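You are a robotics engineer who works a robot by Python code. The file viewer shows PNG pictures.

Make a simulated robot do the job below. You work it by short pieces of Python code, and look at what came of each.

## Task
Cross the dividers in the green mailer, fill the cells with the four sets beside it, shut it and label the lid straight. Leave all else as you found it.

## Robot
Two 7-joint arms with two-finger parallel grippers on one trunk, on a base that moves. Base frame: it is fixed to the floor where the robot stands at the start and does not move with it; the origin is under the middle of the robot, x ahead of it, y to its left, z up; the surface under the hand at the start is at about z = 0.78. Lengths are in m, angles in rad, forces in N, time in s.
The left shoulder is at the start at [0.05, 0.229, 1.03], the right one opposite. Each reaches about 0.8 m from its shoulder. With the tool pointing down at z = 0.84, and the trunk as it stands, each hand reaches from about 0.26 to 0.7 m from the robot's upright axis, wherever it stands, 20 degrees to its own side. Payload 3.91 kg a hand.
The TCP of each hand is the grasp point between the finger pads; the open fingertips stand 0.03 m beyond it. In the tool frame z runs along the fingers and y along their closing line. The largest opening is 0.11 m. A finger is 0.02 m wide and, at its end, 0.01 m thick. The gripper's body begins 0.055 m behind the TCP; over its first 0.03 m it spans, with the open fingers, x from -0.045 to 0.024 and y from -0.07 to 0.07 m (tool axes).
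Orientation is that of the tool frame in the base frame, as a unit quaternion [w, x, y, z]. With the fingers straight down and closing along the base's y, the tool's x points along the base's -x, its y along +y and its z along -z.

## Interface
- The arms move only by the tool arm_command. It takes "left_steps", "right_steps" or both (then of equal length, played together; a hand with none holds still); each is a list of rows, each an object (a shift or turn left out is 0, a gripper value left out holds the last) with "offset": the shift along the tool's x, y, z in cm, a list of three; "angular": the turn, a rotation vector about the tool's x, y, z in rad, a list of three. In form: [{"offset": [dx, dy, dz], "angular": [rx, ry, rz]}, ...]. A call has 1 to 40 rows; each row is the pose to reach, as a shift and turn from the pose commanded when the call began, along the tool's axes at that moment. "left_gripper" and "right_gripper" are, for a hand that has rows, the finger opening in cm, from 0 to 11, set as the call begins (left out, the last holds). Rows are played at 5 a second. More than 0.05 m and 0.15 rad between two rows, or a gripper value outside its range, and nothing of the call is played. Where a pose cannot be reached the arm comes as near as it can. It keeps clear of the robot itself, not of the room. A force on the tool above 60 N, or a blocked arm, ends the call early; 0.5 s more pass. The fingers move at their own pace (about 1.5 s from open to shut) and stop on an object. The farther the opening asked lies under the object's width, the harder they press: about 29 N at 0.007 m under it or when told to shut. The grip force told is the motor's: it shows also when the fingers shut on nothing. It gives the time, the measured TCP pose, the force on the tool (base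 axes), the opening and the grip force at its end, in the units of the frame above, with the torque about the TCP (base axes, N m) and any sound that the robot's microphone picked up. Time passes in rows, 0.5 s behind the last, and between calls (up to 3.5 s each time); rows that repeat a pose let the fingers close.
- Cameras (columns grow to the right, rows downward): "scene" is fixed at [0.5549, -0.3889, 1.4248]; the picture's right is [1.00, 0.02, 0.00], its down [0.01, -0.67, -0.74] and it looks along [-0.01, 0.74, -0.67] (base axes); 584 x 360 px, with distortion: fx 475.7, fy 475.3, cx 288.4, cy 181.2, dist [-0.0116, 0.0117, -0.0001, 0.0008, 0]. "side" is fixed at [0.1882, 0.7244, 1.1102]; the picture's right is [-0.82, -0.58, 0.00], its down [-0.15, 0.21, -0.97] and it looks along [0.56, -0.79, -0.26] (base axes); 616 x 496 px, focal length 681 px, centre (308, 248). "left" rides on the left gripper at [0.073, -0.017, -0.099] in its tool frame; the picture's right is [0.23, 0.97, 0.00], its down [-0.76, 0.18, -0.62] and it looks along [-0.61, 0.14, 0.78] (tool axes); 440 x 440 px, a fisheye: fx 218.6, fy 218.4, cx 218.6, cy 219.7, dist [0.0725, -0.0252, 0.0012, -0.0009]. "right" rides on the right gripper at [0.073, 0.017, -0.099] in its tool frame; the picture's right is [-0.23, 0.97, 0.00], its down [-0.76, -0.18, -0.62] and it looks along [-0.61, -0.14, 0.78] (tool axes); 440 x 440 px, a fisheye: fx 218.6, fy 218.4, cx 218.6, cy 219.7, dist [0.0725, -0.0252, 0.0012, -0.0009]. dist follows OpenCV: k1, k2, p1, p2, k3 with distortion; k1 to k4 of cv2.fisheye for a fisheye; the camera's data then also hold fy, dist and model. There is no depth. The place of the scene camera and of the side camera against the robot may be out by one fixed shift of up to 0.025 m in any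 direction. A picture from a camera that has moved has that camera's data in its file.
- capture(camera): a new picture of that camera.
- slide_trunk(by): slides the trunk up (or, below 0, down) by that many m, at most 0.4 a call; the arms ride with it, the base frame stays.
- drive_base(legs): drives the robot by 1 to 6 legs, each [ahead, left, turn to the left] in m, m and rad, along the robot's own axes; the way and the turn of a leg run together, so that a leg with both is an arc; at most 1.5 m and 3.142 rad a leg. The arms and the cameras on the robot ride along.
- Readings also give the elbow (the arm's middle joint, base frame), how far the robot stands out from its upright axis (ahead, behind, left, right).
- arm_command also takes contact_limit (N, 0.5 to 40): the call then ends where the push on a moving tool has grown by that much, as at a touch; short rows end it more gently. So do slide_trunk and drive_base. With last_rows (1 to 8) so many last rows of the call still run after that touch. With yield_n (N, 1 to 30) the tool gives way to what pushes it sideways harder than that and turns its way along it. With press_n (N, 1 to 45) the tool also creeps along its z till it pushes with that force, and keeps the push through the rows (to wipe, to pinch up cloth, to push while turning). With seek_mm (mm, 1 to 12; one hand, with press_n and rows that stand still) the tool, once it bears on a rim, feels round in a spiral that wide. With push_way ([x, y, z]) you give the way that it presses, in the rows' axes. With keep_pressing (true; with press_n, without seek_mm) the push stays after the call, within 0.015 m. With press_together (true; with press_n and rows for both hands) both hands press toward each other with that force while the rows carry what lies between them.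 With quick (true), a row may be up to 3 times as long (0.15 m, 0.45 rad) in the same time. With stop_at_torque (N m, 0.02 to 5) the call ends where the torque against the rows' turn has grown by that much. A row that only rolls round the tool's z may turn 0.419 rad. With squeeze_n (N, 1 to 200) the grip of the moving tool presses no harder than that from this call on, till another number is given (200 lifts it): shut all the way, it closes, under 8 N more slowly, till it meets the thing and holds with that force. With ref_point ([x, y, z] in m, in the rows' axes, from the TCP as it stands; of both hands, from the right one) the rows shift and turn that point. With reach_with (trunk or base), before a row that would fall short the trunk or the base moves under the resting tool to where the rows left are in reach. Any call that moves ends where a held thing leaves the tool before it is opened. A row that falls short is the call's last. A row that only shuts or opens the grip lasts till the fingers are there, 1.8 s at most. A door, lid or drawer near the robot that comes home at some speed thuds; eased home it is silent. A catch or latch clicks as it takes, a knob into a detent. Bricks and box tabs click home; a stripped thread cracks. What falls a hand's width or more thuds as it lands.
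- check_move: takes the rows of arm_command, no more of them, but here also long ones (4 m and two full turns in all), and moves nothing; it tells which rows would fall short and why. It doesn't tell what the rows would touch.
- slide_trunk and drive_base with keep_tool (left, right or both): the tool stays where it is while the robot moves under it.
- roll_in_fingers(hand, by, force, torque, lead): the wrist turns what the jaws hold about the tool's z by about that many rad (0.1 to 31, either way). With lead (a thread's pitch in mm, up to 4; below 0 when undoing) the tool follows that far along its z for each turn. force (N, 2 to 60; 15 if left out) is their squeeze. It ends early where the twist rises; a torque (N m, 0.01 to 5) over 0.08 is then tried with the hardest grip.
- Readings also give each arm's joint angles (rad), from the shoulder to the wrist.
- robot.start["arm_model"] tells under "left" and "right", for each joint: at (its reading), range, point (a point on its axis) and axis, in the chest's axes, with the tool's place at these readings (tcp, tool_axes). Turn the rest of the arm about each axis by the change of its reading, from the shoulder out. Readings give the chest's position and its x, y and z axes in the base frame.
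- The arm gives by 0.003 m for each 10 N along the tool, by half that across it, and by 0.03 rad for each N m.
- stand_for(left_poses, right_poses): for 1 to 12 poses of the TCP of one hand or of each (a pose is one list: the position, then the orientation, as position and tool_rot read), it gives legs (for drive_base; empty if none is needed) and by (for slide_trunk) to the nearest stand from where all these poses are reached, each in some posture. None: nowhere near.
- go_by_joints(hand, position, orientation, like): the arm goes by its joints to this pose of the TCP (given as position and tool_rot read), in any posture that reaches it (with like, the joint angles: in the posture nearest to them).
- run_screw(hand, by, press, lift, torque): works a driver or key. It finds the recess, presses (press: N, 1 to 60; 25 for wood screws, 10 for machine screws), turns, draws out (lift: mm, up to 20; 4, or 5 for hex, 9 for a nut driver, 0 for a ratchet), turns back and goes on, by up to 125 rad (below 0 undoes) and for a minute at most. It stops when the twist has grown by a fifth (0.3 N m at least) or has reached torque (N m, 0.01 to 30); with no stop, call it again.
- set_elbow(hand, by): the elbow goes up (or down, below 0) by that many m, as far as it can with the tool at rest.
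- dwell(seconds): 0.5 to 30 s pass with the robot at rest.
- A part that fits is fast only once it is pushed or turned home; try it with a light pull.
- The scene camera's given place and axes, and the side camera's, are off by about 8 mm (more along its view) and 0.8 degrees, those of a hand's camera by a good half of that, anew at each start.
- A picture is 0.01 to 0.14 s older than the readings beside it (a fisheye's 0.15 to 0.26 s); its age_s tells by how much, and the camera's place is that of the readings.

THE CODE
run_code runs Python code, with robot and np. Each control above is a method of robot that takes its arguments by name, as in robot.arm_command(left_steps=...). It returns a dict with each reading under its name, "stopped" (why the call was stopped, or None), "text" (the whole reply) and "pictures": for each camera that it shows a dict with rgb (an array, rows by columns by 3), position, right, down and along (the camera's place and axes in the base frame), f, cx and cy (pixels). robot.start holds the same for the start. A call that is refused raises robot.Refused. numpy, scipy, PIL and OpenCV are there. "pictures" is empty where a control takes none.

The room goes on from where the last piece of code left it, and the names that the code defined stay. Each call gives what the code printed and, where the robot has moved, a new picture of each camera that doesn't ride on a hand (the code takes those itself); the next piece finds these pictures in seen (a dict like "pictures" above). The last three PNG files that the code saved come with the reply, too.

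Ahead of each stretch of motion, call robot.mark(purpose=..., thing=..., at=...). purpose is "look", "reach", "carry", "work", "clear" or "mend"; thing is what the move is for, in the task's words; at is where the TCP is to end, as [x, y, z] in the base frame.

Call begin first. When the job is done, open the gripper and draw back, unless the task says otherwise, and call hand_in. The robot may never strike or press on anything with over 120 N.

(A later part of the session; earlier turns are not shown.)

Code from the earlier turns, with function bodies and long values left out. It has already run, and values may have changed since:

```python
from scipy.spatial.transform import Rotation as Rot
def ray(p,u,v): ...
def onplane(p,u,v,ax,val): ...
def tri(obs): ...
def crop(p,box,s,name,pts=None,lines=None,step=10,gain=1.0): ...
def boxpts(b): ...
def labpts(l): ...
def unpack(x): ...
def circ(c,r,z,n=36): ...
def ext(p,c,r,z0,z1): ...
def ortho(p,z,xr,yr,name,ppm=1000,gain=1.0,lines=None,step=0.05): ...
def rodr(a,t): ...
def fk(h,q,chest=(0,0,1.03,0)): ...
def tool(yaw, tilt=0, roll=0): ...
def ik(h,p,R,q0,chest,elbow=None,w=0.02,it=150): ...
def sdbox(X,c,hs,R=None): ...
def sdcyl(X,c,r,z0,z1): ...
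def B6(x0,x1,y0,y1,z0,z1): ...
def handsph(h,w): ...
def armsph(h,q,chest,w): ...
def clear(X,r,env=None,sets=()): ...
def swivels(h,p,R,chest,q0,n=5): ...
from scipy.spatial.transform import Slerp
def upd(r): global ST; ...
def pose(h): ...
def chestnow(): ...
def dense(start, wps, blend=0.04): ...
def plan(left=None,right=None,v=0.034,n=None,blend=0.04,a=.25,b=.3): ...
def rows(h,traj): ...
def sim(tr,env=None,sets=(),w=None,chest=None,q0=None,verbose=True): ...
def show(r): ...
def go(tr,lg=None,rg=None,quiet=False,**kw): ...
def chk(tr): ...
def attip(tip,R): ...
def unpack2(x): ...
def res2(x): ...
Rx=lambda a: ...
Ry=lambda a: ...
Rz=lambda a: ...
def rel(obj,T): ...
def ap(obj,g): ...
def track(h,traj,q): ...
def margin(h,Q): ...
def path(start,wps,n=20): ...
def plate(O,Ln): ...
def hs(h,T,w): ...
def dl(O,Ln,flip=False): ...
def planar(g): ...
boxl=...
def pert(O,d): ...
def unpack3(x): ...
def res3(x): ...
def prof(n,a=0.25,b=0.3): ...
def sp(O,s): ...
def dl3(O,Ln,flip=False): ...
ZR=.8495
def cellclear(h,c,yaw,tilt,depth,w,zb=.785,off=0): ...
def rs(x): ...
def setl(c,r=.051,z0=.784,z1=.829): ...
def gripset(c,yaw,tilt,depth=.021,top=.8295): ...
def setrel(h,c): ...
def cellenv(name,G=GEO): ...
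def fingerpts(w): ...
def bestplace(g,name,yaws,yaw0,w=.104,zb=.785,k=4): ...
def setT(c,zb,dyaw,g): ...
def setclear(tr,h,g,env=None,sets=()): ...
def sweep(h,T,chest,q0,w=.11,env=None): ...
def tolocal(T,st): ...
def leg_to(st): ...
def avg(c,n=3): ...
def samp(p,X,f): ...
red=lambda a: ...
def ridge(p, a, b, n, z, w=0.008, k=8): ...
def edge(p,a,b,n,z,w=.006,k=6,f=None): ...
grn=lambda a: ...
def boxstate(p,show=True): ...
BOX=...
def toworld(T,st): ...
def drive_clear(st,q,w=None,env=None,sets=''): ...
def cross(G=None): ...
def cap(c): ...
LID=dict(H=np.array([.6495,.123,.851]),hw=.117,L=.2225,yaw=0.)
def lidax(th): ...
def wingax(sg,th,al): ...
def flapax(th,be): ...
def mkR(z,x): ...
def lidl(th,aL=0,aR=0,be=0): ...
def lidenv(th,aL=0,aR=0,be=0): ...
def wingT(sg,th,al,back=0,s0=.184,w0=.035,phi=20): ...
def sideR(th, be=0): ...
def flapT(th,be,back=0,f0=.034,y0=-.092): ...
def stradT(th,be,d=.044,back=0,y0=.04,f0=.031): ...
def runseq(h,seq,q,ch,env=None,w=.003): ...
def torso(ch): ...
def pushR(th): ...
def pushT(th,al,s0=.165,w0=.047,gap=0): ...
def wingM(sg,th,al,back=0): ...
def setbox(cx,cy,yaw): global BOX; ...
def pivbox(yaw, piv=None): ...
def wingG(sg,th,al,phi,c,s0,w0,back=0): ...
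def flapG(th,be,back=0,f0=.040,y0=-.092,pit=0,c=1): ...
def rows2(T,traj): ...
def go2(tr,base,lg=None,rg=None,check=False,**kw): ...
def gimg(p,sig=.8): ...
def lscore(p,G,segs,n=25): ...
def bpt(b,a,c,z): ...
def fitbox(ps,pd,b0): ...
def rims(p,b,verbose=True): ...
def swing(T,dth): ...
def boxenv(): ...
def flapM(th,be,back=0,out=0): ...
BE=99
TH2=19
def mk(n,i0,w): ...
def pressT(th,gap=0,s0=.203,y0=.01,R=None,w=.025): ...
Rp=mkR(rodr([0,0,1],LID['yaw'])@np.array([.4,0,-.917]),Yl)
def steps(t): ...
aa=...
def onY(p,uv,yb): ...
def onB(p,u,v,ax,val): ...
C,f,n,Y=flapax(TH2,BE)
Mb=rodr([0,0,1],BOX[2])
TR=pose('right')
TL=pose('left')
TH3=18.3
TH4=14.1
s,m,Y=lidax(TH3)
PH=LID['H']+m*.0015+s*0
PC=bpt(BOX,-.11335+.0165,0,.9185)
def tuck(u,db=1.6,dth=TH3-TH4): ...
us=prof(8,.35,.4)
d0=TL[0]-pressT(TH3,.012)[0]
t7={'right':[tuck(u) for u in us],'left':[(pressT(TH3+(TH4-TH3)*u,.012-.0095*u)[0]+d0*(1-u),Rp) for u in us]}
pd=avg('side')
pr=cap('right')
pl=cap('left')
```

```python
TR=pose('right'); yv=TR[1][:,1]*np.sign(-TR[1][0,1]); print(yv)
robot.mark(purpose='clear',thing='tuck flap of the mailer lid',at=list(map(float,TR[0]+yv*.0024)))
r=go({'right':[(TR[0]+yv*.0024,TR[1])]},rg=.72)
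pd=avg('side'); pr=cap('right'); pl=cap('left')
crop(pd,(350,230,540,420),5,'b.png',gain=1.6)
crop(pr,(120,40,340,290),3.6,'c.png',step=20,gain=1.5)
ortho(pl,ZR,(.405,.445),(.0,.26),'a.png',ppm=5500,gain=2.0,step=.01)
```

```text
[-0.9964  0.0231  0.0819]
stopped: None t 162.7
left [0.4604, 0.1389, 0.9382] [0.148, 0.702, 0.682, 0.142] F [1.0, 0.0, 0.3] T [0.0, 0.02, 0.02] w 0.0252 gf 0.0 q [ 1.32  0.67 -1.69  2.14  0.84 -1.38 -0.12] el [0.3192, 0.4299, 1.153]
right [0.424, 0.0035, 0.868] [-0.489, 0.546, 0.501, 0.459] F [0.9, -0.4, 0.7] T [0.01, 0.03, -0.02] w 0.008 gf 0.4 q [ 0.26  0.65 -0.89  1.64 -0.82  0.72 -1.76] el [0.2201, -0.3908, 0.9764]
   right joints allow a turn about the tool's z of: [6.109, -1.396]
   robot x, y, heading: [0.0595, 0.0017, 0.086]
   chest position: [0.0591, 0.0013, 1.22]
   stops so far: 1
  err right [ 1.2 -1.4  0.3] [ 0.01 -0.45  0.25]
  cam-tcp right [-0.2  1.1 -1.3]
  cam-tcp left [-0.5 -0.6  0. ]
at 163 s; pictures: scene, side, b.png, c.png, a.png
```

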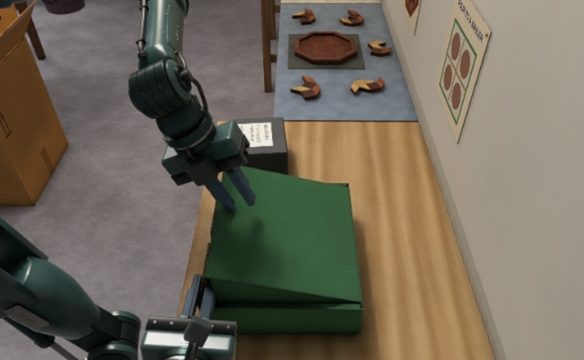

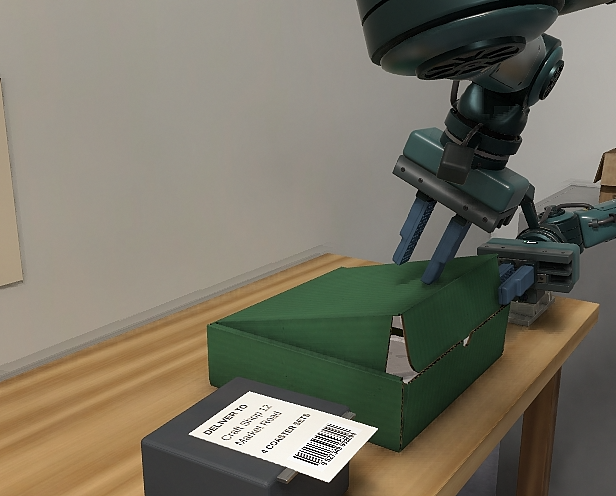

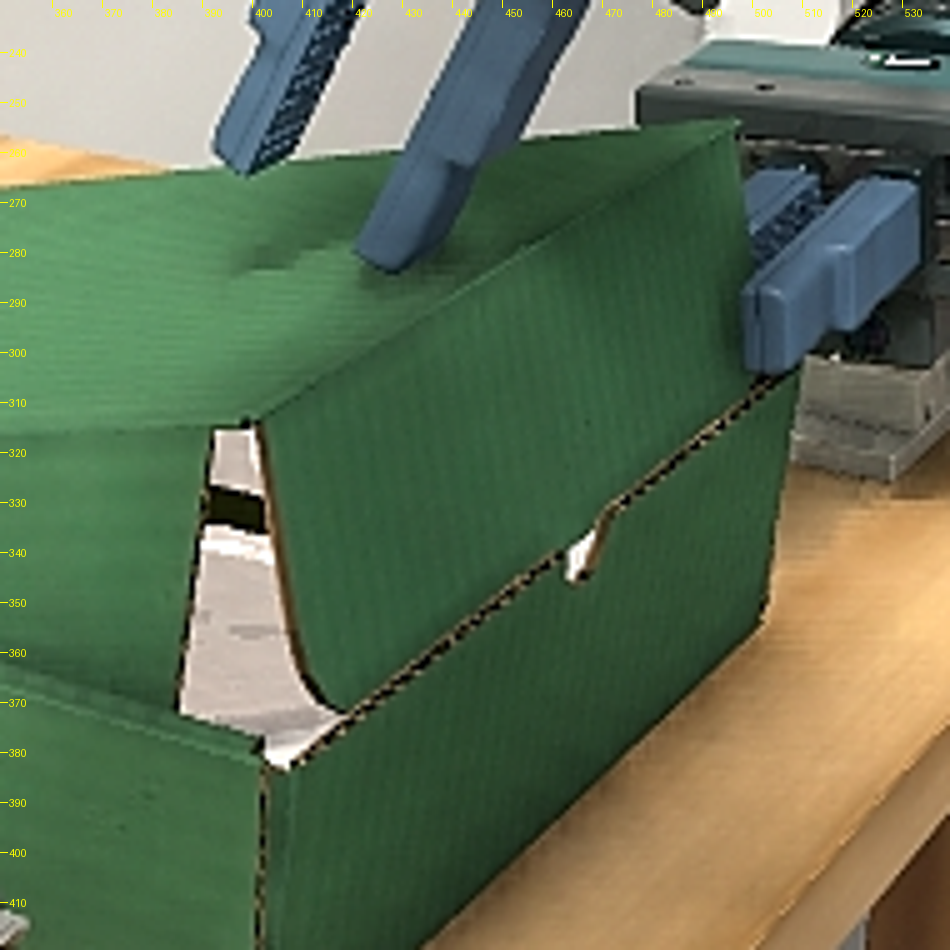

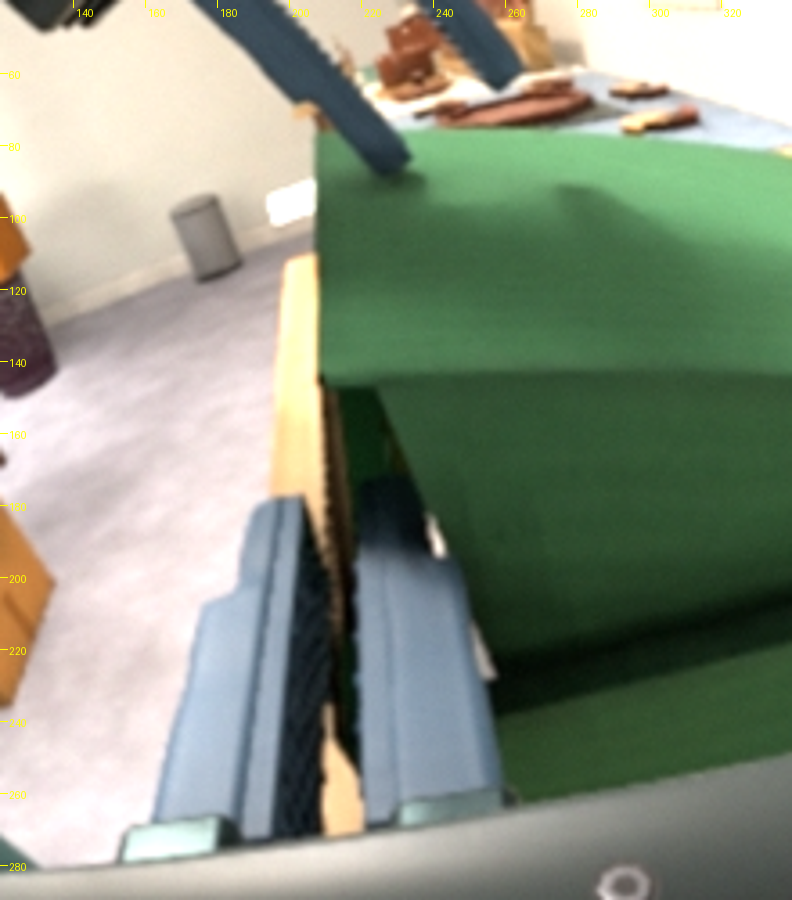

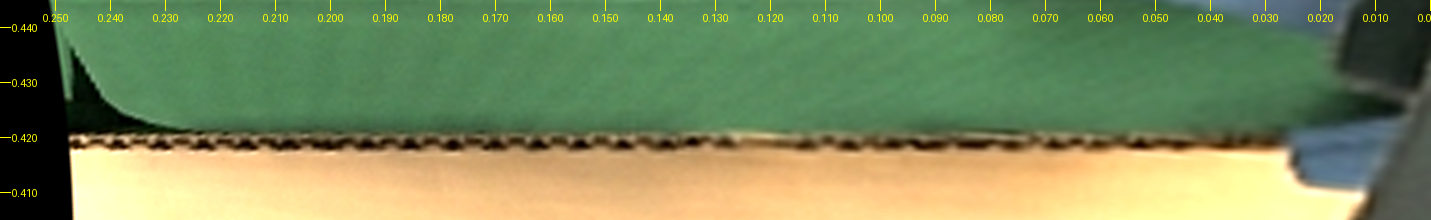

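```python
setbox(.5360,.1270,-.008)
TR=pose('right'); TL=pose('left'); TH4=14.3
print((TL[0]-pressT(TH4,0)[0]).round(4))
n=16
ur=np.r_[prof(7,.4,.4),np.ones(n-7)]; ul=np.r_[np.zeros(3),prof(n-3,.25,.3)]
d0=TL[0]-pressT(TH4,.001)[0]
t8={'right':[(TR[0]-TR[1][:,2]*.055*u+np.array([0,0,.012])*max(0,(u-.5)*2)**2,TR[1]) for u in ur],
    'left':[(pressT(TH4*(1-u),.001-.002*u)[0]+d0*np.array([1,1,1-u]),TL[1]) for u in ul]}
sim(t8,env=boxenv()); print(t8['left'][-1][0],steps(t8))
robot.mark(purpose='work',thing='press the mailer lid shut',at=list(map(float,t8['left'][-1][0])))
r=go(t8,contact_limit=15)
ps=avg('scene'); pd=avg('side'); pr=cap('right'); pl=cap('left')
crop(pd,(200,230,540,470),2.9,'b.png',gain=1.5)
crop(pr,(100,40,400,290),3.2,'c.png',step=20,gain=1.4)
crop(pl,(0,0,440,300),2.2,'a.png',step=20,gain=1.5)
```

```text
[-0.0018  0.0008  0.0024]
n 16 clear {'right': (0.0073, 'wr', 4, 0), 'left': (0.0101, 'fill', 32, 15)} arms (0.1072, 0) ikerr {'right': 0.0001, 'left': 0.0001} {'right': array([ 0.2 ,  0.79, -0.81,  1.71, -0.74,  0.8 , -1.78]), 'left': array([ 1.22,  0.65, -1.76,  2.08,  0.7 , -1.31, -0.09])}
[0.4539 0.139  0.8847] {'right': (np.float64(0.013), 0.0), 'left': (np.float64(0.006), 0.0)}
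stopped: None t 167.4
left [0.4528, 0.1394, 0.8873] [0.148, 0.702, 0.681, 0.142] F [-0.2, 0.7, 3.1] T [0.05, 0.08, 0.01] w 0.0251 gf 0.1 q [ 1.23  0.65 -1.77  2.08  0.7  -1.31 -0.08] el [0.3156, 0.4283, 1.1282]
right [0.4228, -0.0511, 0.8847] [-0.489, 0.546, 0.501, 0.461] F [0.2, -0.2, -0.2] T [-0.06, -0.04, 0.0] w 0.0077 gf 0.1 q [ 0.19  0.79 -0.8   1.71 -0.74  0.8  -1.78] el [0.2063, -0.4249, 0.9994]
   left joints allow a turn about the tool's z of: [3.491, -4.189]
   right joints allow a turn about the tool's z of: [5.934, -1.396]
   robot x, y, heading: [0.0595, 0.0017, 0.086]
   chest position: [0.0589, 0.0014, 1.2206]
   stops so far: 1
  err right [-0.6  0.1 -0.8] [ 0.11 -0.13 -0.11]
  err left [-1.1  0.4  2.6] [ 0.02 -0.02 -0.08]
  cam-tcp right [-1.   3.   0.6]
  cam-tcp left [ 0.3  0.7 -0.3]
at 167 s; pictures: scene, side, b.png, c.png, a.png
```

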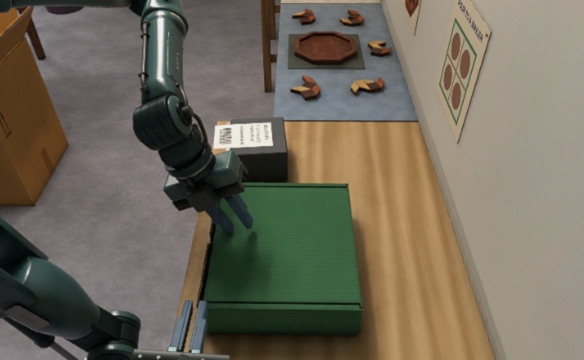

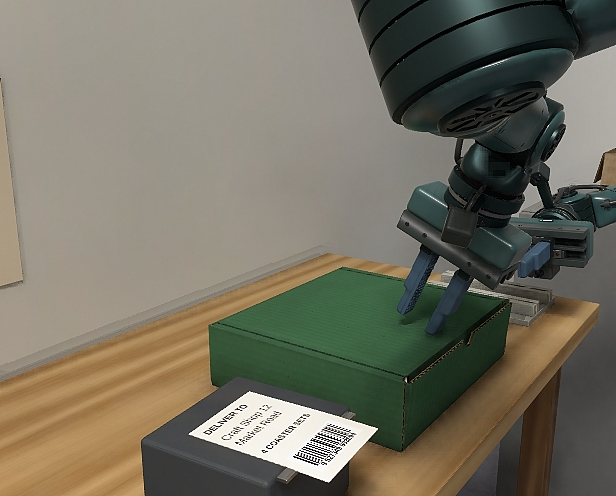

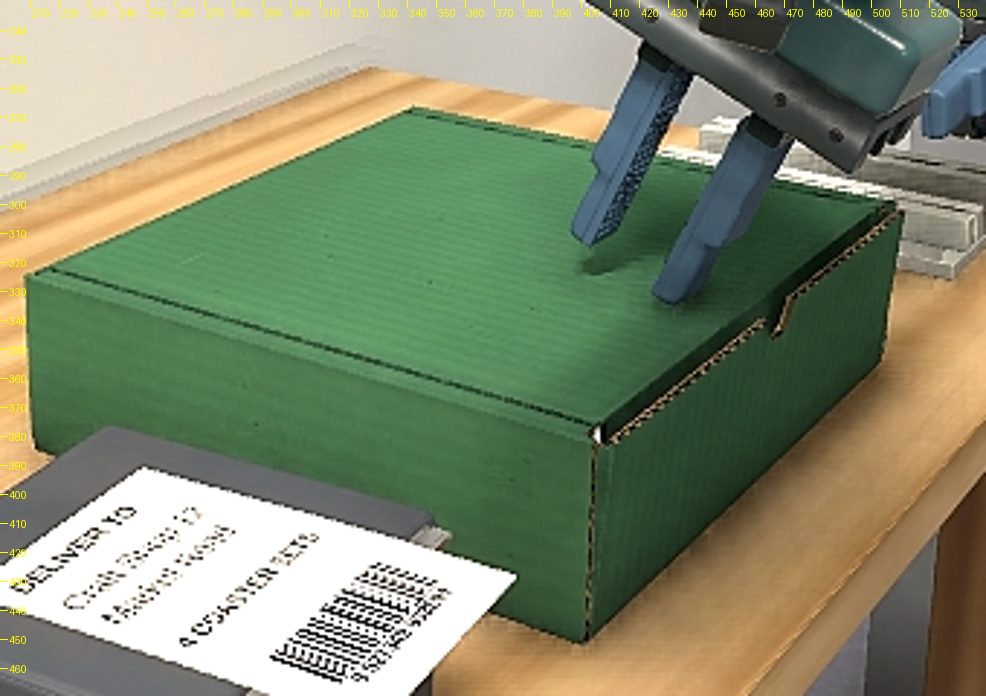

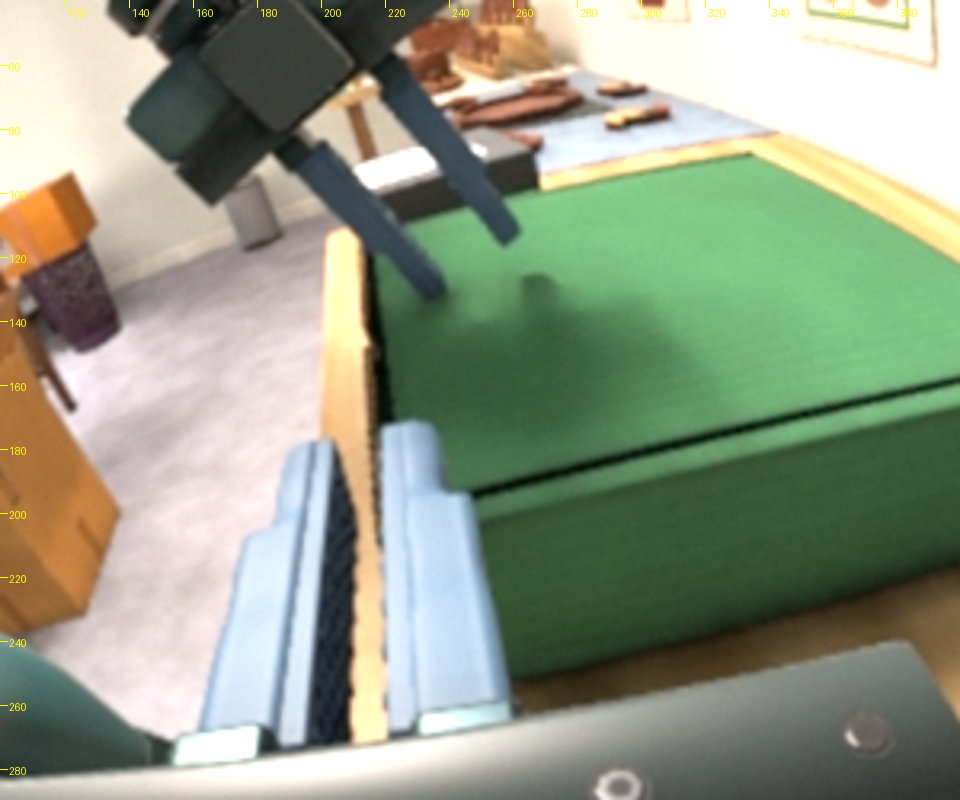

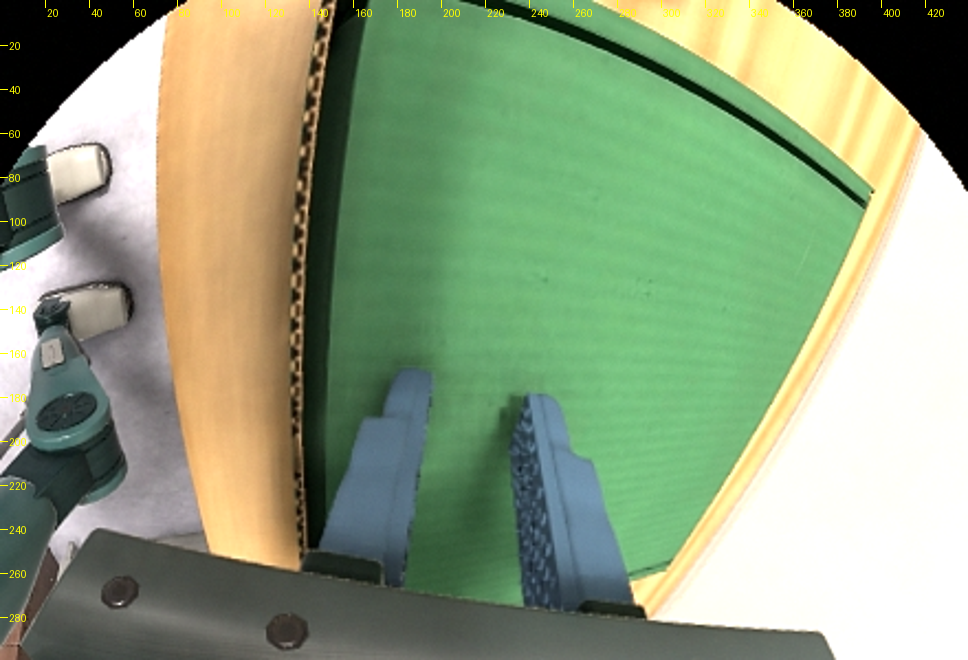

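```python
b=np.array([.5360,.1270,-.008])
ortho(ps,ZR,(.39,.69),(-.04,.29),'a.png',ppm=2800,gain=1.7,lines=boxl(BOX,s=.0098)[:2])
crop(pd,(380,355,440,455),9,'b.png',gain=1.7,step=5,lines=boxl(BOX,s=.0098)[:1]+[lidl(0)[0]])
crop(pd,(470,275,530,365),9,'c.png',gain=1.7,step=5)
for yy in(.09,.05,-.03,-.07):
    aa=np.arange(-.124,-.102,.001); X=np.array([bpt(BOX,a,yy,ZR) for a in aa])
    R_=samp(pl,X,lambda a:a[...,0].astype(float)); G_=samp(pl,X,lambda a:a[...,1].astype(float))
    print('%5.2f'%yy,'R',' '.join('%3d'%v for v in R_)); print('     ','G',' '.join('%3d'%v for v in G_))
print('      a',' '.join('%3d'%round((a+.11335)*1e3) for i,a in enumerate(aa)))
```

```text
0.09 R 128 119 120 111  98  59  71  13  12  12  15  17  17  46  55  55  55  54  54  58  57  57  57
      G 101  93  96  90  78  40  59  19  20  20  23  28  30  69  85  84  85  85  86  91  91  93  95
 0.05 R  92  85  82  62  30  86  86  10  11  11  13  18  17  26  48  45  45  48  51  49  52  52  51
      G  73  67  66  56  24  70  73  14  20  20  22  27  28  41  71  71  73  76  80  79  83  83  82
-0.03 R  92  88  82  70  34  32  70  39   5   3   4   7   9   5  22  23  35  61  61  60  61  61  61
      G  69  67  62  56  25  24  58  31   5   9  10  14  15  13  35  40  51  75  75  75  76  76  76
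-0.07 R  49  47  47  47  47  47  46  48  48  48  47  46  47  45  42  42  42  45  43  34  23  16  12
      G  51  49  50  50  51  51  50  51  52  52  50  50  50  48  45  45  45  47  46  37  26  19  15
      a -11 -10  -9  -8  -7  -6  -5  -4  -3  -2  -1   0   1   2   3   4   5   6   7   8   9  10  11
at 167 s; pictures: a.png, b.png, c.png
```

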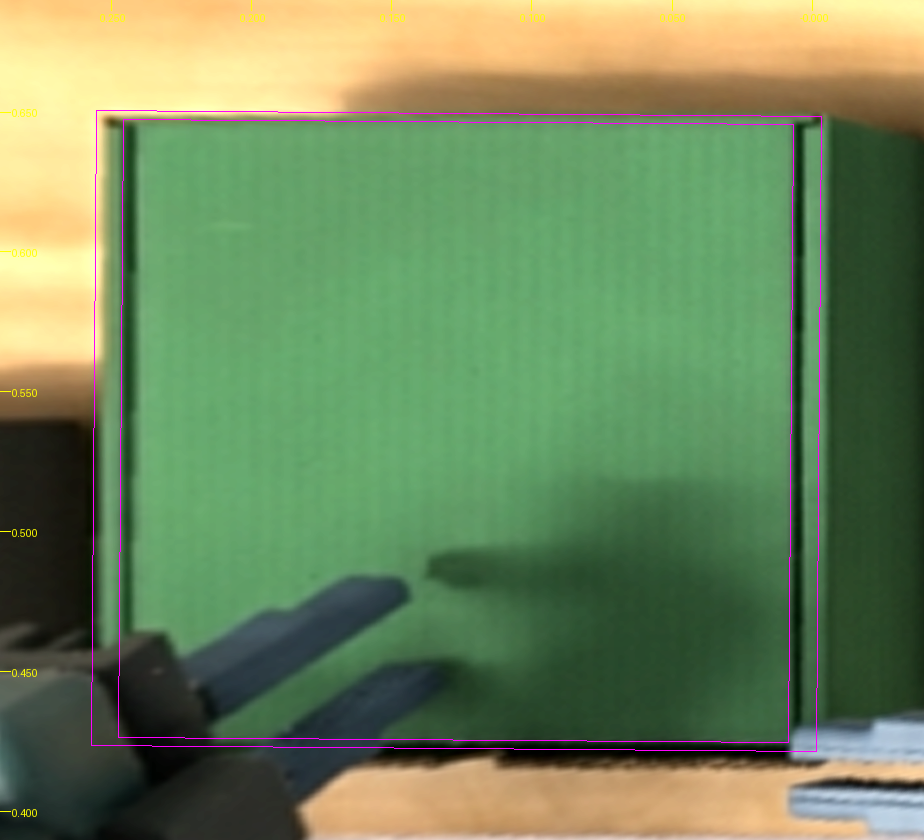

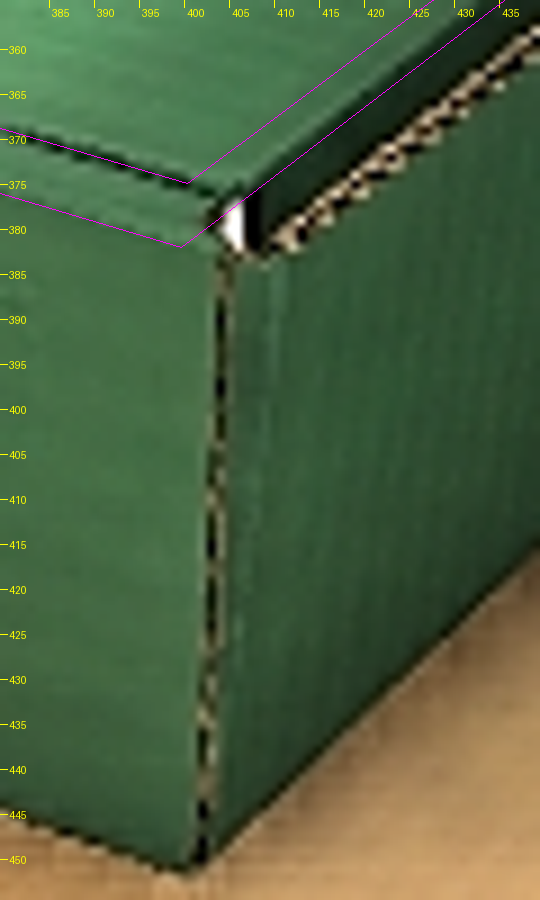

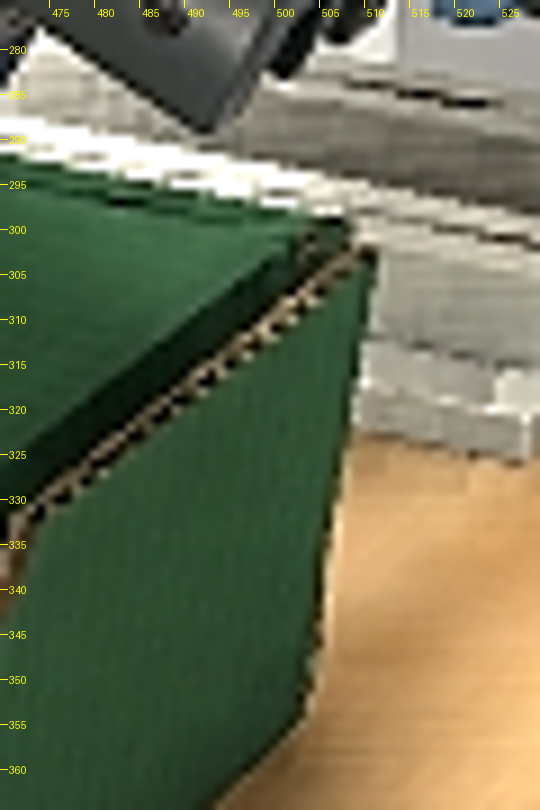

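```python
setbox(.5345,.1242,0.0)
TR=pose('right'); ch=chestnow()
ya,pi_=np.radians(25),np.radians(18)
Rw=mkR(np.array([np.sin(ya)*np.cos(pi_),np.cos(ya)*np.cos(pi_),-np.sin(pi_)]),np.array([0,0,1.]))
cs=np.array([Rw@np.array([xx,sg*(.0077/2+.0102),.030]) for xx in(-.01,.01) for sg in(1,-1)]); cm=cs[np.argsort(-cs[:,0])[:2]]; print(cm.round(4)); c=cm[0]
xf=.5345-.11335
def wallT(x): return (np.array([x,.085,.846])-c,Rw)
w=[(TR[0]+[-.028,.012,.002],Slerp([0,1],Rot.from_matrix([TR[1],Rw]))(.5).as_matrix(),.03),(wallT(xf-.022)[0],Rw,.012),wallT(xf+.0015)]
t9=plan(right=w,n=15,a=.25,b=.55)
e=boxenv(); e['front']=(e['front'][0]-[.0027,0,0],e['front'][1]+[.0027,0,0],e['front'][2]); e['lid']=lidenv(0)['lid']
print(steps(t9)); sim(t9,env=e,w={'right':.0077}); chk(t9)
for i,T in enumerate(t9['right']): print(i,T[0].round(4),clear(*hs('right',T,.0077),env=e))
```

```text
[[ 0.0261  0.0227  0.0002]
 [ 0.0235  0.0171 -0.0188]]
{'right': (np.float64(0.022), 0.072)}
n 15 clear {'right': (-0.0041, 'front', 1, 14)} arms (0.0542, 14) ikerr {'right': 0.0001} {'right': array([ 0.6 ,  0.66, -1.61,  1.89, -0.86, -0.35, -1.57])}
every row is in reach
0 [ 0.4215 -0.0506  0.8848] (0.0301, 'wr', 0)
1 [ 0.4177 -0.0489  0.8851] (0.0293, 'wr', 0)
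2 [ 0.4114 -0.0462  0.8855] (0.028, 'front', 0)
3 [ 0.4028 -0.0415  0.8857] (0.0256, 'front', 0)
4 [ 0.3953 -0.0312  0.8829] (0.02, 'front', 0)
5 [ 0.3897 -0.0149  0.8769] (0.0154, 'front', 0)
6 [0.3853 0.0051 0.8688] (0.0124, 'front', 0)
7 [0.3814 0.0235 0.8614] (0.0137, 'front', 0)
8 [0.3779 0.0395 0.855 ] (0.0156, 'front', 1)
9 [0.3751 0.0529 0.8495] (0.0177, 'front', 1)
10 [0.3774 0.0604 0.8465] (0.0151, 'front', 1)
11 [0.3844 0.0623 0.8458] (0.008, 'front', 1)
12 [0.3912 0.0623 0.8458] (0.0013, 'front', 1)
13 [0.3952 0.0623 0.8458] (-0.0028, 'front', 1)
14 [0.3966 0.0623 0.8458] (-0.0041, 'front', 1)
at 167 s; pictures: scene, side
```

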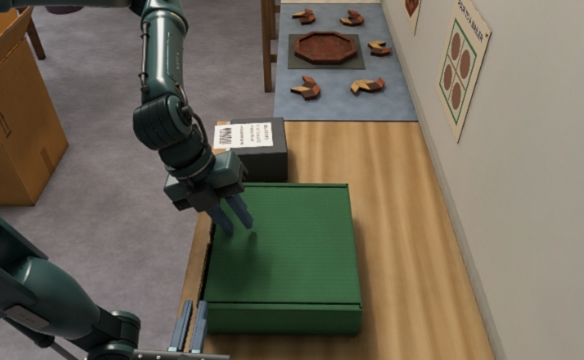

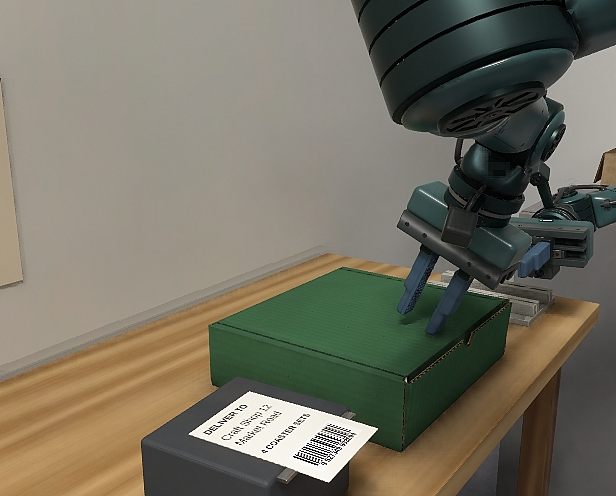

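```python
def wallT(x): return (np.array([x,.076,.8455])-c,Rw)
w=[(TR[0]+[-.028,.010,.002],Slerp([0,1],Rot.from_matrix([TR[1],Rw]))(.5).as_matrix(),.03),(wallT(xf-.021)[0],Rw,.012),wallT(xf+.002)]
t9=plan(right=w,n=15,a=.25,b=.55)
robot.mark(purpose='work',thing='press the front wall of the mailer upright against the tucked flap',at=list(map(float,t9['right'][-1][0])))
r=go(t9)
ps=avg('scene'); pd=avg('side'); pl=cap('left')
crop(pd,(350,250,560,470),4,'b.png',gain=1.5)
crop(pl,(0,0,440,300),2.2,'a.png',step=20,gain=1.5)
ortho(ps,ZR,(.39,.69),(-.04,.29),'c.png',ppm=2800,gain=1.7,lines=boxl(BOX,s=.0098)[:1])
```

```text
stopped: None t 170.8
left [0.4541, 0.1381, 0.8857] [0.15, 0.702, 0.682, 0.142] F [1.3, 0.0, 2.3] T [0.04, 0.01, 0.0] w 0.0251 gf 0.1 q [ 1.23  0.65 -1.77  2.08  0.7  -1.3  -0.08] el [0.3129, 0.4246, 1.1301]
right [0.3939, 0.0542, 0.8445] [-0.316, 0.683, 0.435, 0.494] F [-4.6, -1.2, 0.4] T [0.01, -0.03, 0.05] w 0.0072 gf 0.1 q [ 0.58  0.68 -1.6   1.91 -0.87 -0.33 -1.57] el [0.282, -0.3914, 1.0118]
   right joints allow a turn about the tool's z of: [5.585, -2.094]
   robot x, y, heading: [0.0595, 0.0017, 0.086]
   chest position: [0.0587, 0.0012, 1.2206]
   stops so far: 1
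  err right [-3.2  0.9 -0.8] [-0.11  0.17  0.06]
  cam-tcp left [0.3 0.5 0.6]
at 171 s; pictures: scene, side, b.png, a.png, c.png
```

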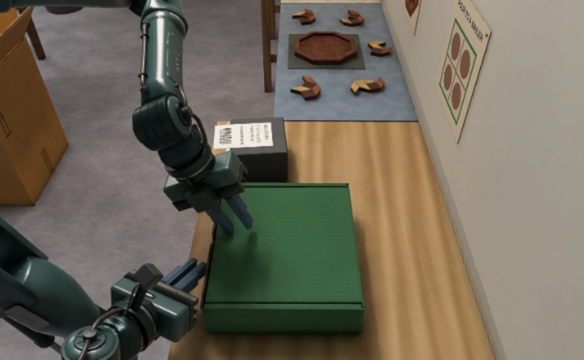

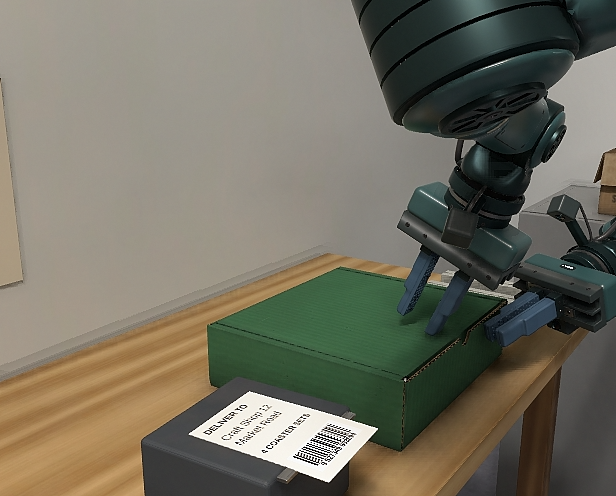

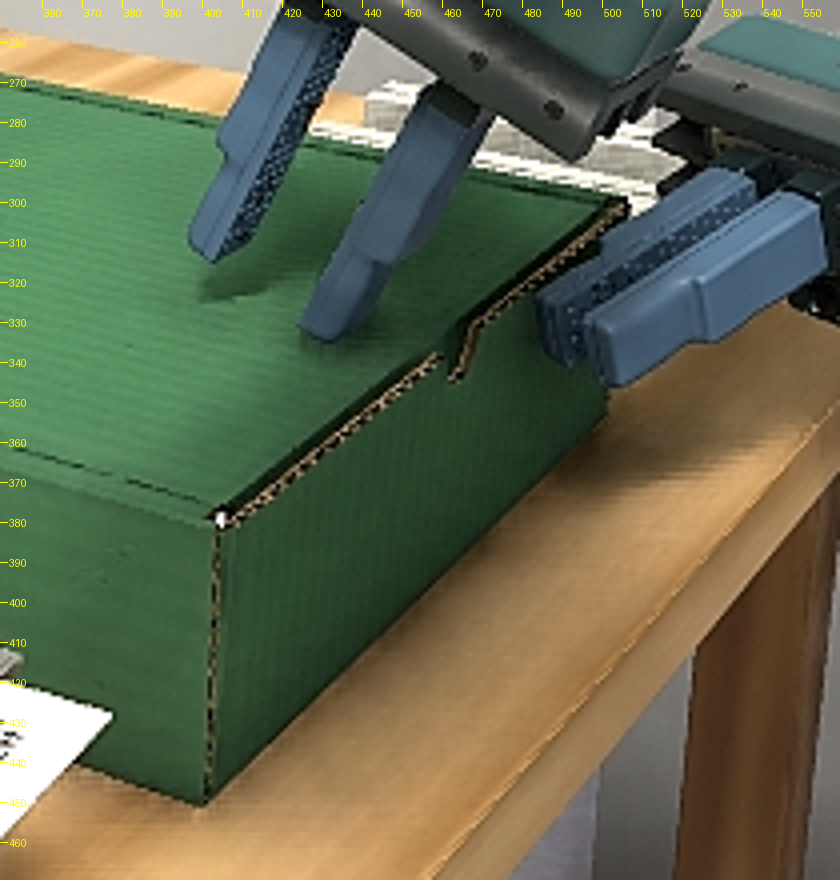

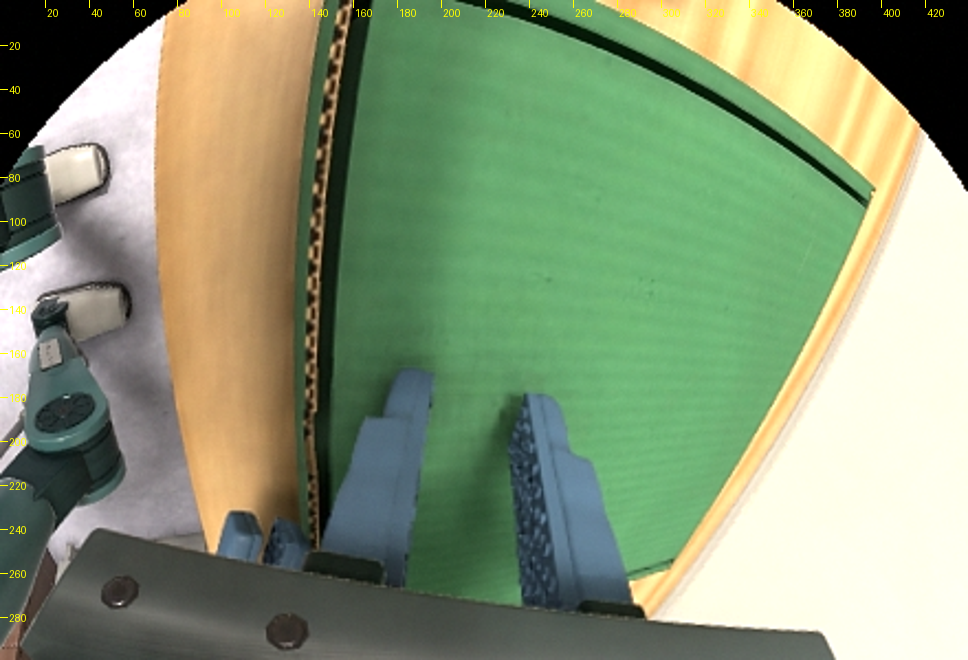

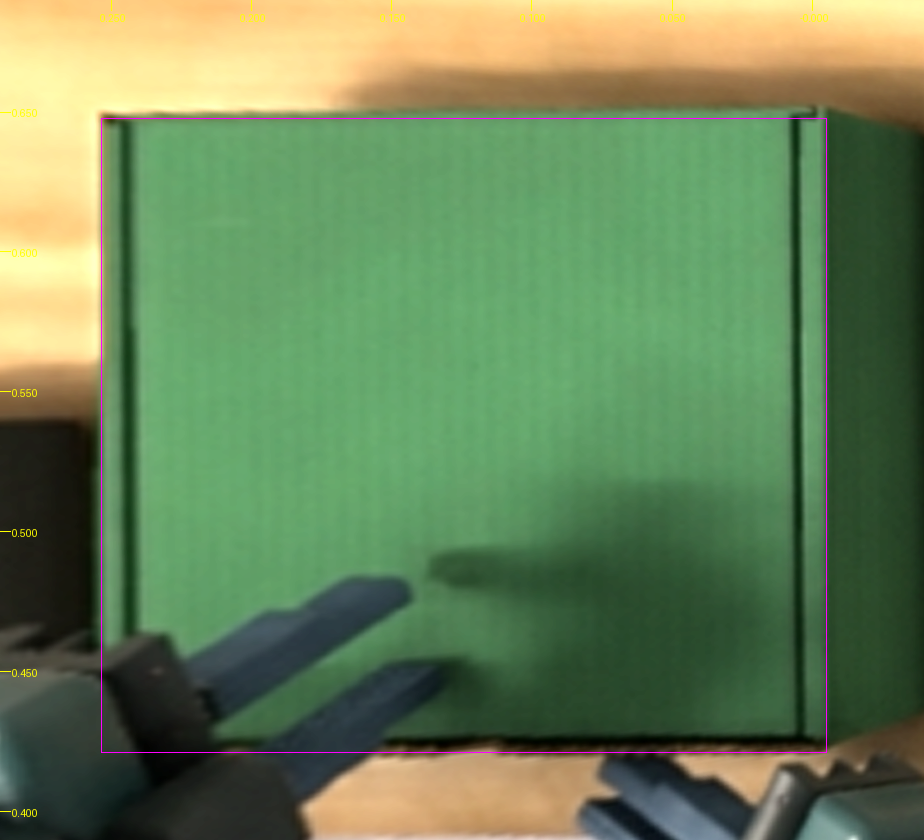

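```python
crop(pd,(130,370,400,496),4,'b.png',gain=1.0,step=10)
crop(ps,(200,110,300,190),9,'a.png',gain=1.0,step=5)
ortho(pd,.8554,(.37,.56),(.30,.47),'c.png',ppm=4500,gain=1.0,step=.01)
```

```text
at 171 s; pictures: b.png, a.png, c.png
```

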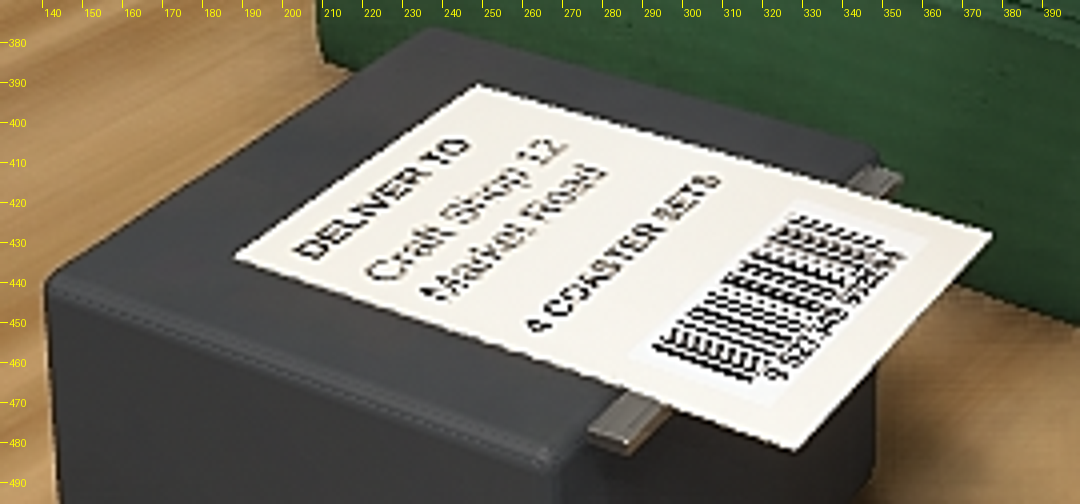

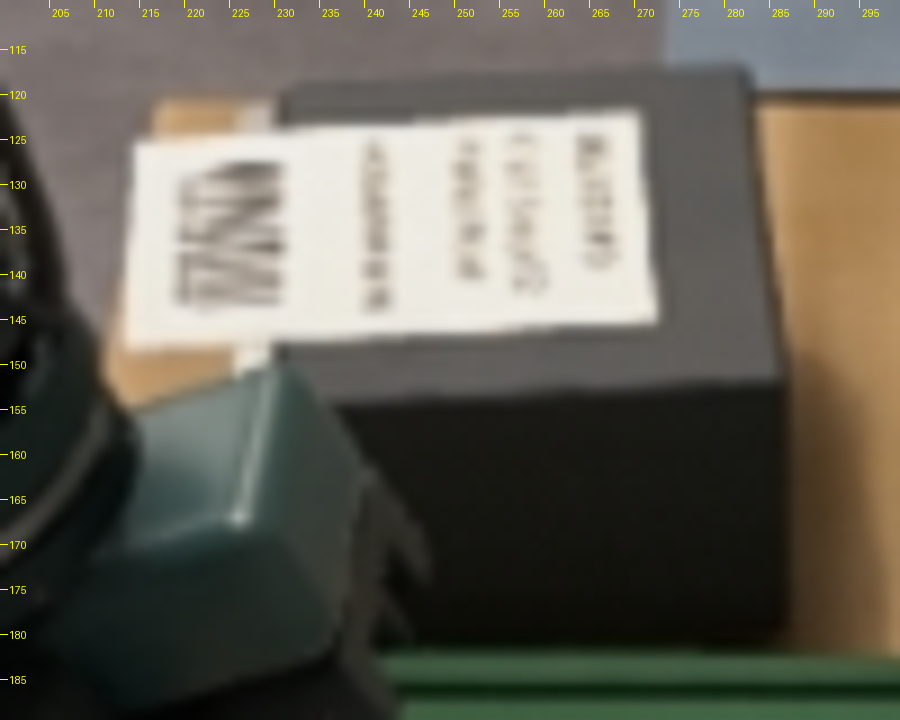

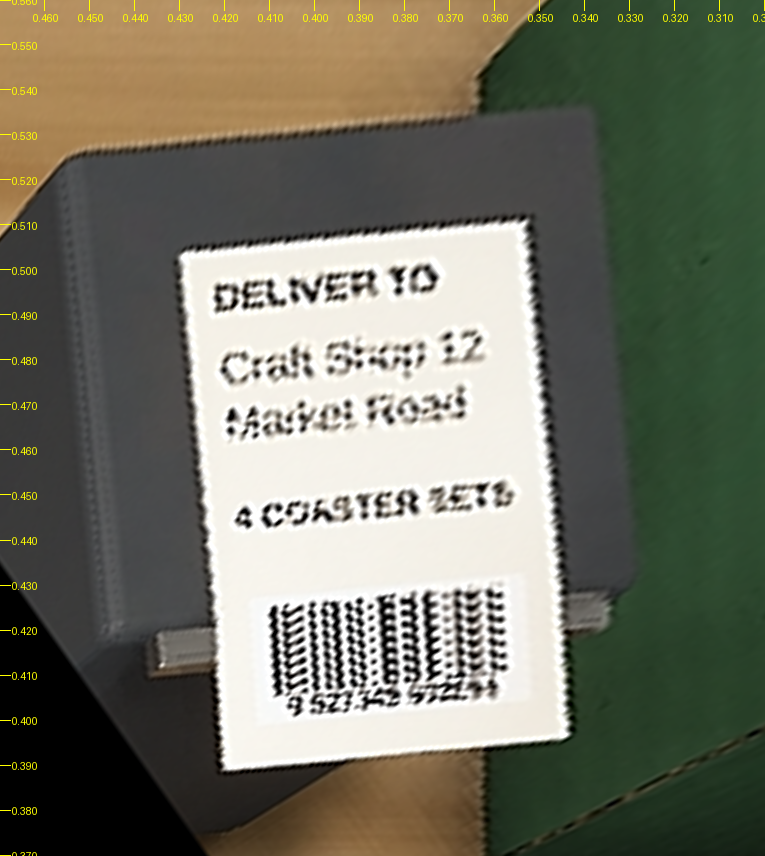

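```python
cn={'nl':((328.2,482.3),(214.0,125.2)),'nr':((378,427.8),(213.3,148.5)),'fl':((187.6,433.6),(270.5,122)),'fr':((249,390.3),(272.6,145.4))}
LC={}
for k,(a,b_) in cn.items(): LC[k],e_=tri([(pd,*a),(ps,*b_)]); print(k,LC[k],e_)
Lc=np.mean(list(LC.values()),0); d1=(LC['fl']-LC['nl']+LC['fr']-LC['nr'])/2; d2=(LC['nl']-LC['nr']+LC['fl']-LC['fr'])/2
print(Lc,np.arctan2(d1[1],d1[0]),np.arctan2(-d2[0],d2[1]),np.linalg.norm(d1),np.linalg.norm(d2))
LY=.086; ex=np.array([np.cos(LY),np.sin(LY),0]); Rlab=mkR(ex,np.array([-np.sin(LY),np.cos(LY),0]))
near=(LC['nl']+LC['nr'])/2; near[2]=.8554; print(near)
DEP=.017
G=(near+ex*(DEP-.030),Rlab); Gb=(G[0]-ex*.04,Rlab)
TL=pose('left'); TR=pose('right'); ch=chestnow()
S=Slerp([0,1],Rot.from_matrix([TL[1],Rlab]))
Rdn=mkR(np.array([0,0,-1.]),np.array([1.,0,0]))
wl=[(TL[0]+[-.004,.004,.03],TL[1],.025),(np.array([.375,.27,.925]),S(.5).as_matrix(),.08),(Gb[0]+[0,0,.002],Rlab,.025),G]
SR=Slerp([0,1],Rot.from_matrix([TR[1],Rdn]))
wr=[(TR[0]+[-.02,-.012,.008],TR[1],.02),(np.array([.385,-.03,.915]),SR(.35).as_matrix(),.05),(np.array([.43,-.06,.95]),Rdn)]
t10=plan(left=wl,right=wr,v=.03,a=.25,b=.35); print(steps(t10))
e=boxenv(); e['lid']=lidenv(0)['lid']
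sim(t10,env={**e,**torso(ch)},w={'left':.025}); chk(t10)
print([clear(*hs('left',T,.025),env=e)[:2] for T in t10['left']])
print([clear(*hs('right',T,.025),env=e)[:2] for T in t10['right']])
```

```text
nl [0.3887 0.4198 0.8548] [0.6, 0.6]
nr [0.3966 0.3431 0.8551] [0.1, 0.1]
fl [0.5037 0.4302 0.8556] [0.1, 0.1]
fr [0.511  0.353  0.8556] [0.1, 0.1]
[0.45   0.3865 0.8553] 0.08826181026291544 0.098446159212633 0.11515005427701722 0.07732454332228547
[0.3926 0.3815 0.8554]
{'left': (np.float64(0.022), 0.084), 'right': (np.float64(0.017), 0.103)}
n 24 clear {'left': (0.0021, 'lid', 32, 0), 'right': (0.0061, 'front', 1, 0)} arms (0.0641, 0) ikerr {'left': 0.0001, 'right': 0.0001} {'left': array([ 0.72,  1.16, -2.09,  1.84, -1.27, -1.49,  0.95]), 'right': array([ 1.31,  0.6 , -1.56,  2.05,  1.32, -1.54, -1.61])}
every row is in reach
[(0.0021, 'lid'), (0.0079, 'lid'), (0.0174, 'lid'), (0.027, 'lid'), (0.0309, 'lid'), (0.0319, 'lid'), (0.0335, 'lid'), (0.037, 'lid'), (0.0401, 'front'), (0.0423, 'front'), (0.0441, 'front'), (0.0495, 'front'), (0.0384, 'label'), (0.0233, 'label'), (0.013, 'label'), (0.0136, 'label'), (0.0168, 'label'), (0.0197, 'label'), (0.0166, 'label'), (0.0112, 'label'), (0.0095, 'label'), (0.0098, 'label'), (0.01, 'label'), (0.0099, 'label')]
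[(-0.0019, 'front'), (0.0039, 'front'), (0.012, 'front'), (0.0153, 'front'), (0.0154, 'front'), (0.0166, 'front'), (0.0215, 'front'), (0.0287, 'wr'), (0.0381, 'wr'), (0.0468, 'front'), (0.0531, 'front'), (0.0576, 'front'), (0.0588, 'wr'), (0.0605, 'wr'), (0.0628, 'front'), (0.0656, 'front'), (0.0686, 'wr'), (0.0714, 'wr'), (0.0739, 'front'), (0.0761, 'wr'), (0.0778, 'front'), (0.0791, 'wr'), (0.0798, 'front'), (0.0801, 'wr')]
at 171 s; pictures: scene, side
```

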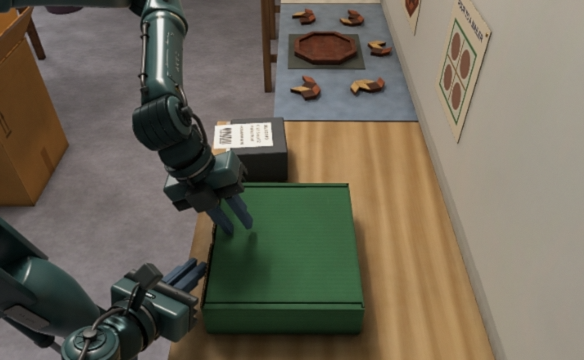

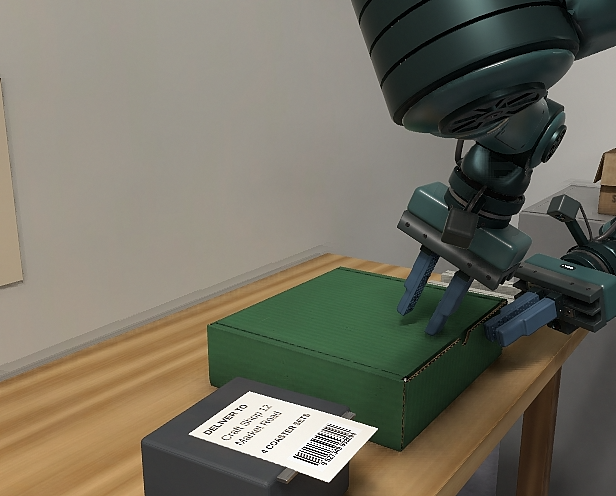

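```python
LY=.089; ex=np.array([np.cos(LY),np.sin(LY),0]); Rlab=mkR(ex,np.array([-np.sin(LY),np.cos(LY),0])); near[2]=.8552
G=(near+ex*(DEP-.030),Rlab); Gb=(G[0]-ex*.045,Rlab); S=Slerp([0,1],Rot.from_matrix([TL[1],Rlab]))
wl=[(TL[0]+[-.004,.004,.03],TL[1],.025),(np.array([.365,.265,.925]),S(.5).as_matrix(),.08),(Gb[0]+[0,0,.002],Rlab,.025),G]
t10=plan(left=wl,right=wr,v=.03,a=.25,b=.35)
q=sim(t10,env={**e,**torso(ch)},w={'left':.025})
print(min(clear(*hs('left',T,.025),env=e)[:2] for T in t10['left'][3:-6]))
Rpl=mkR(np.array([np.cos(.12),0,-np.sin(.12)]),np.array([0,1.,0])); PL=attip(np.array([.496,.124,.864]),Rpl)
tl=path(G,[(G[0]+[-.01,0,.04],Rlab),(PL[0]+[0,0,.04],Rpl),PL],16); tr_=path(t10['right'][-1],[(np.array([.575,.124,.92]),Rdn),(np.array([.575,.124,.88]),Rdn)],16)
q2=sim({'left':tl,'right':tr_},env={**e,**torso(ch)},q0=q,w={'left':.001,'right':.025})
print(margin('left',np.array([q2['left']])),margin('right',np.array([q2['right']])))
c_=chk(t10); assert 'every row' in c_['text']
robot.mark(purpose='reach',thing='label',at=list(map(float,G[0])))
r=go(t10)
ps=avg('scene'); pd=avg('side'); pl=cap('left')
crop(pd,(130,200,616,496),2,'b.png',gain=1.2)
crop(pl,(60,40,380,300),3,'a.png',step=20,gain=1.0,lines=[[LC[k] for k in('nl','nr','fr','fl','nl')]])
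crop(ps,(130,80,380,350),3.4,'c.png',gain=1.3)
```

```text
n 24 clear {'left': (0.0021, 'lid', 32, 0), 'right': (0.0061, 'front', 1, 0)} arms (0.0641, 0) ikerr {'left': 0.0001, 'right': 0.0001} {'left': array([ 0.73,  1.16, -2.11,  1.84, -1.27, -1.5 ,  0.95]), 'right': array([ 1.31,  0.6 , -1.56,  2.05,  1.32, -1.54, -1.61])}
(0.0197, 'label')
n 16 clear {'left': (-0.0054, 'label', 31, 0), 'right': (-0.0005, 'lid', 0, 15)} arms (0.0693, 13) ikerr {'left': 0.0, 'right': 0.0001} {'left': array([ 0.78,  0.55, -1.91,  1.86, -0.84, -1.51,  0.39]), 'right': array([ 1.27, -0.19, -1.57,  0.72,  1.33, -1.38, -2.11])}
[1.93 0.95 0.65 0.65 2.02 0.49 2.61] [1.7  0.21 0.99 0.69 1.53 0.62 0.89]
every row is in reach
stopped: None t 175.9
left [0.3807, 0.3817, 0.8563] [0.476, 0.477, 0.523, 0.522] F [-0.8, 0.6, 0.7] T [-0.02, -0.04, -0.02] w 0.0251 gf 0.0 q [ 0.69  1.18 -2.05  1.85 -1.28 -1.48  0.94] el [0.1428, 0.523, 1.1092]
right [0.4315, -0.0597, 0.9506] [0.0, 1.0, 0.001, 0.001] F [0.2, -0.2, -0.4] T [-0.01, -0.02, 0.01] w 0.0078 gf 0.1 q [ 1.31  0.6  -1.55  2.04  1.32 -1.55 -1.62] el [0.3995, -0.3619, 1.1516]
   left joints allow a turn about the tool's z of: [4.014, -2.094]
   right joints allow a turn about the tool's z of: [4.712, -1.396]
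   robot x, y, heading: [0.0595, 0.0017, 0.086]
   chest position: [0.0591, 0.0013, 1.2203]
   stops so far: 1
  err left [1.  1.4 1.1] [-0.01  0.11  0.17]
  err right [1.5 0.3 0.6] [-0.   -0.11  0.11]
  cam-tcp left [-0.4 -1.7  0.6]
at 176 s; pictures: scene, side, b.png, a.png, c.png
```

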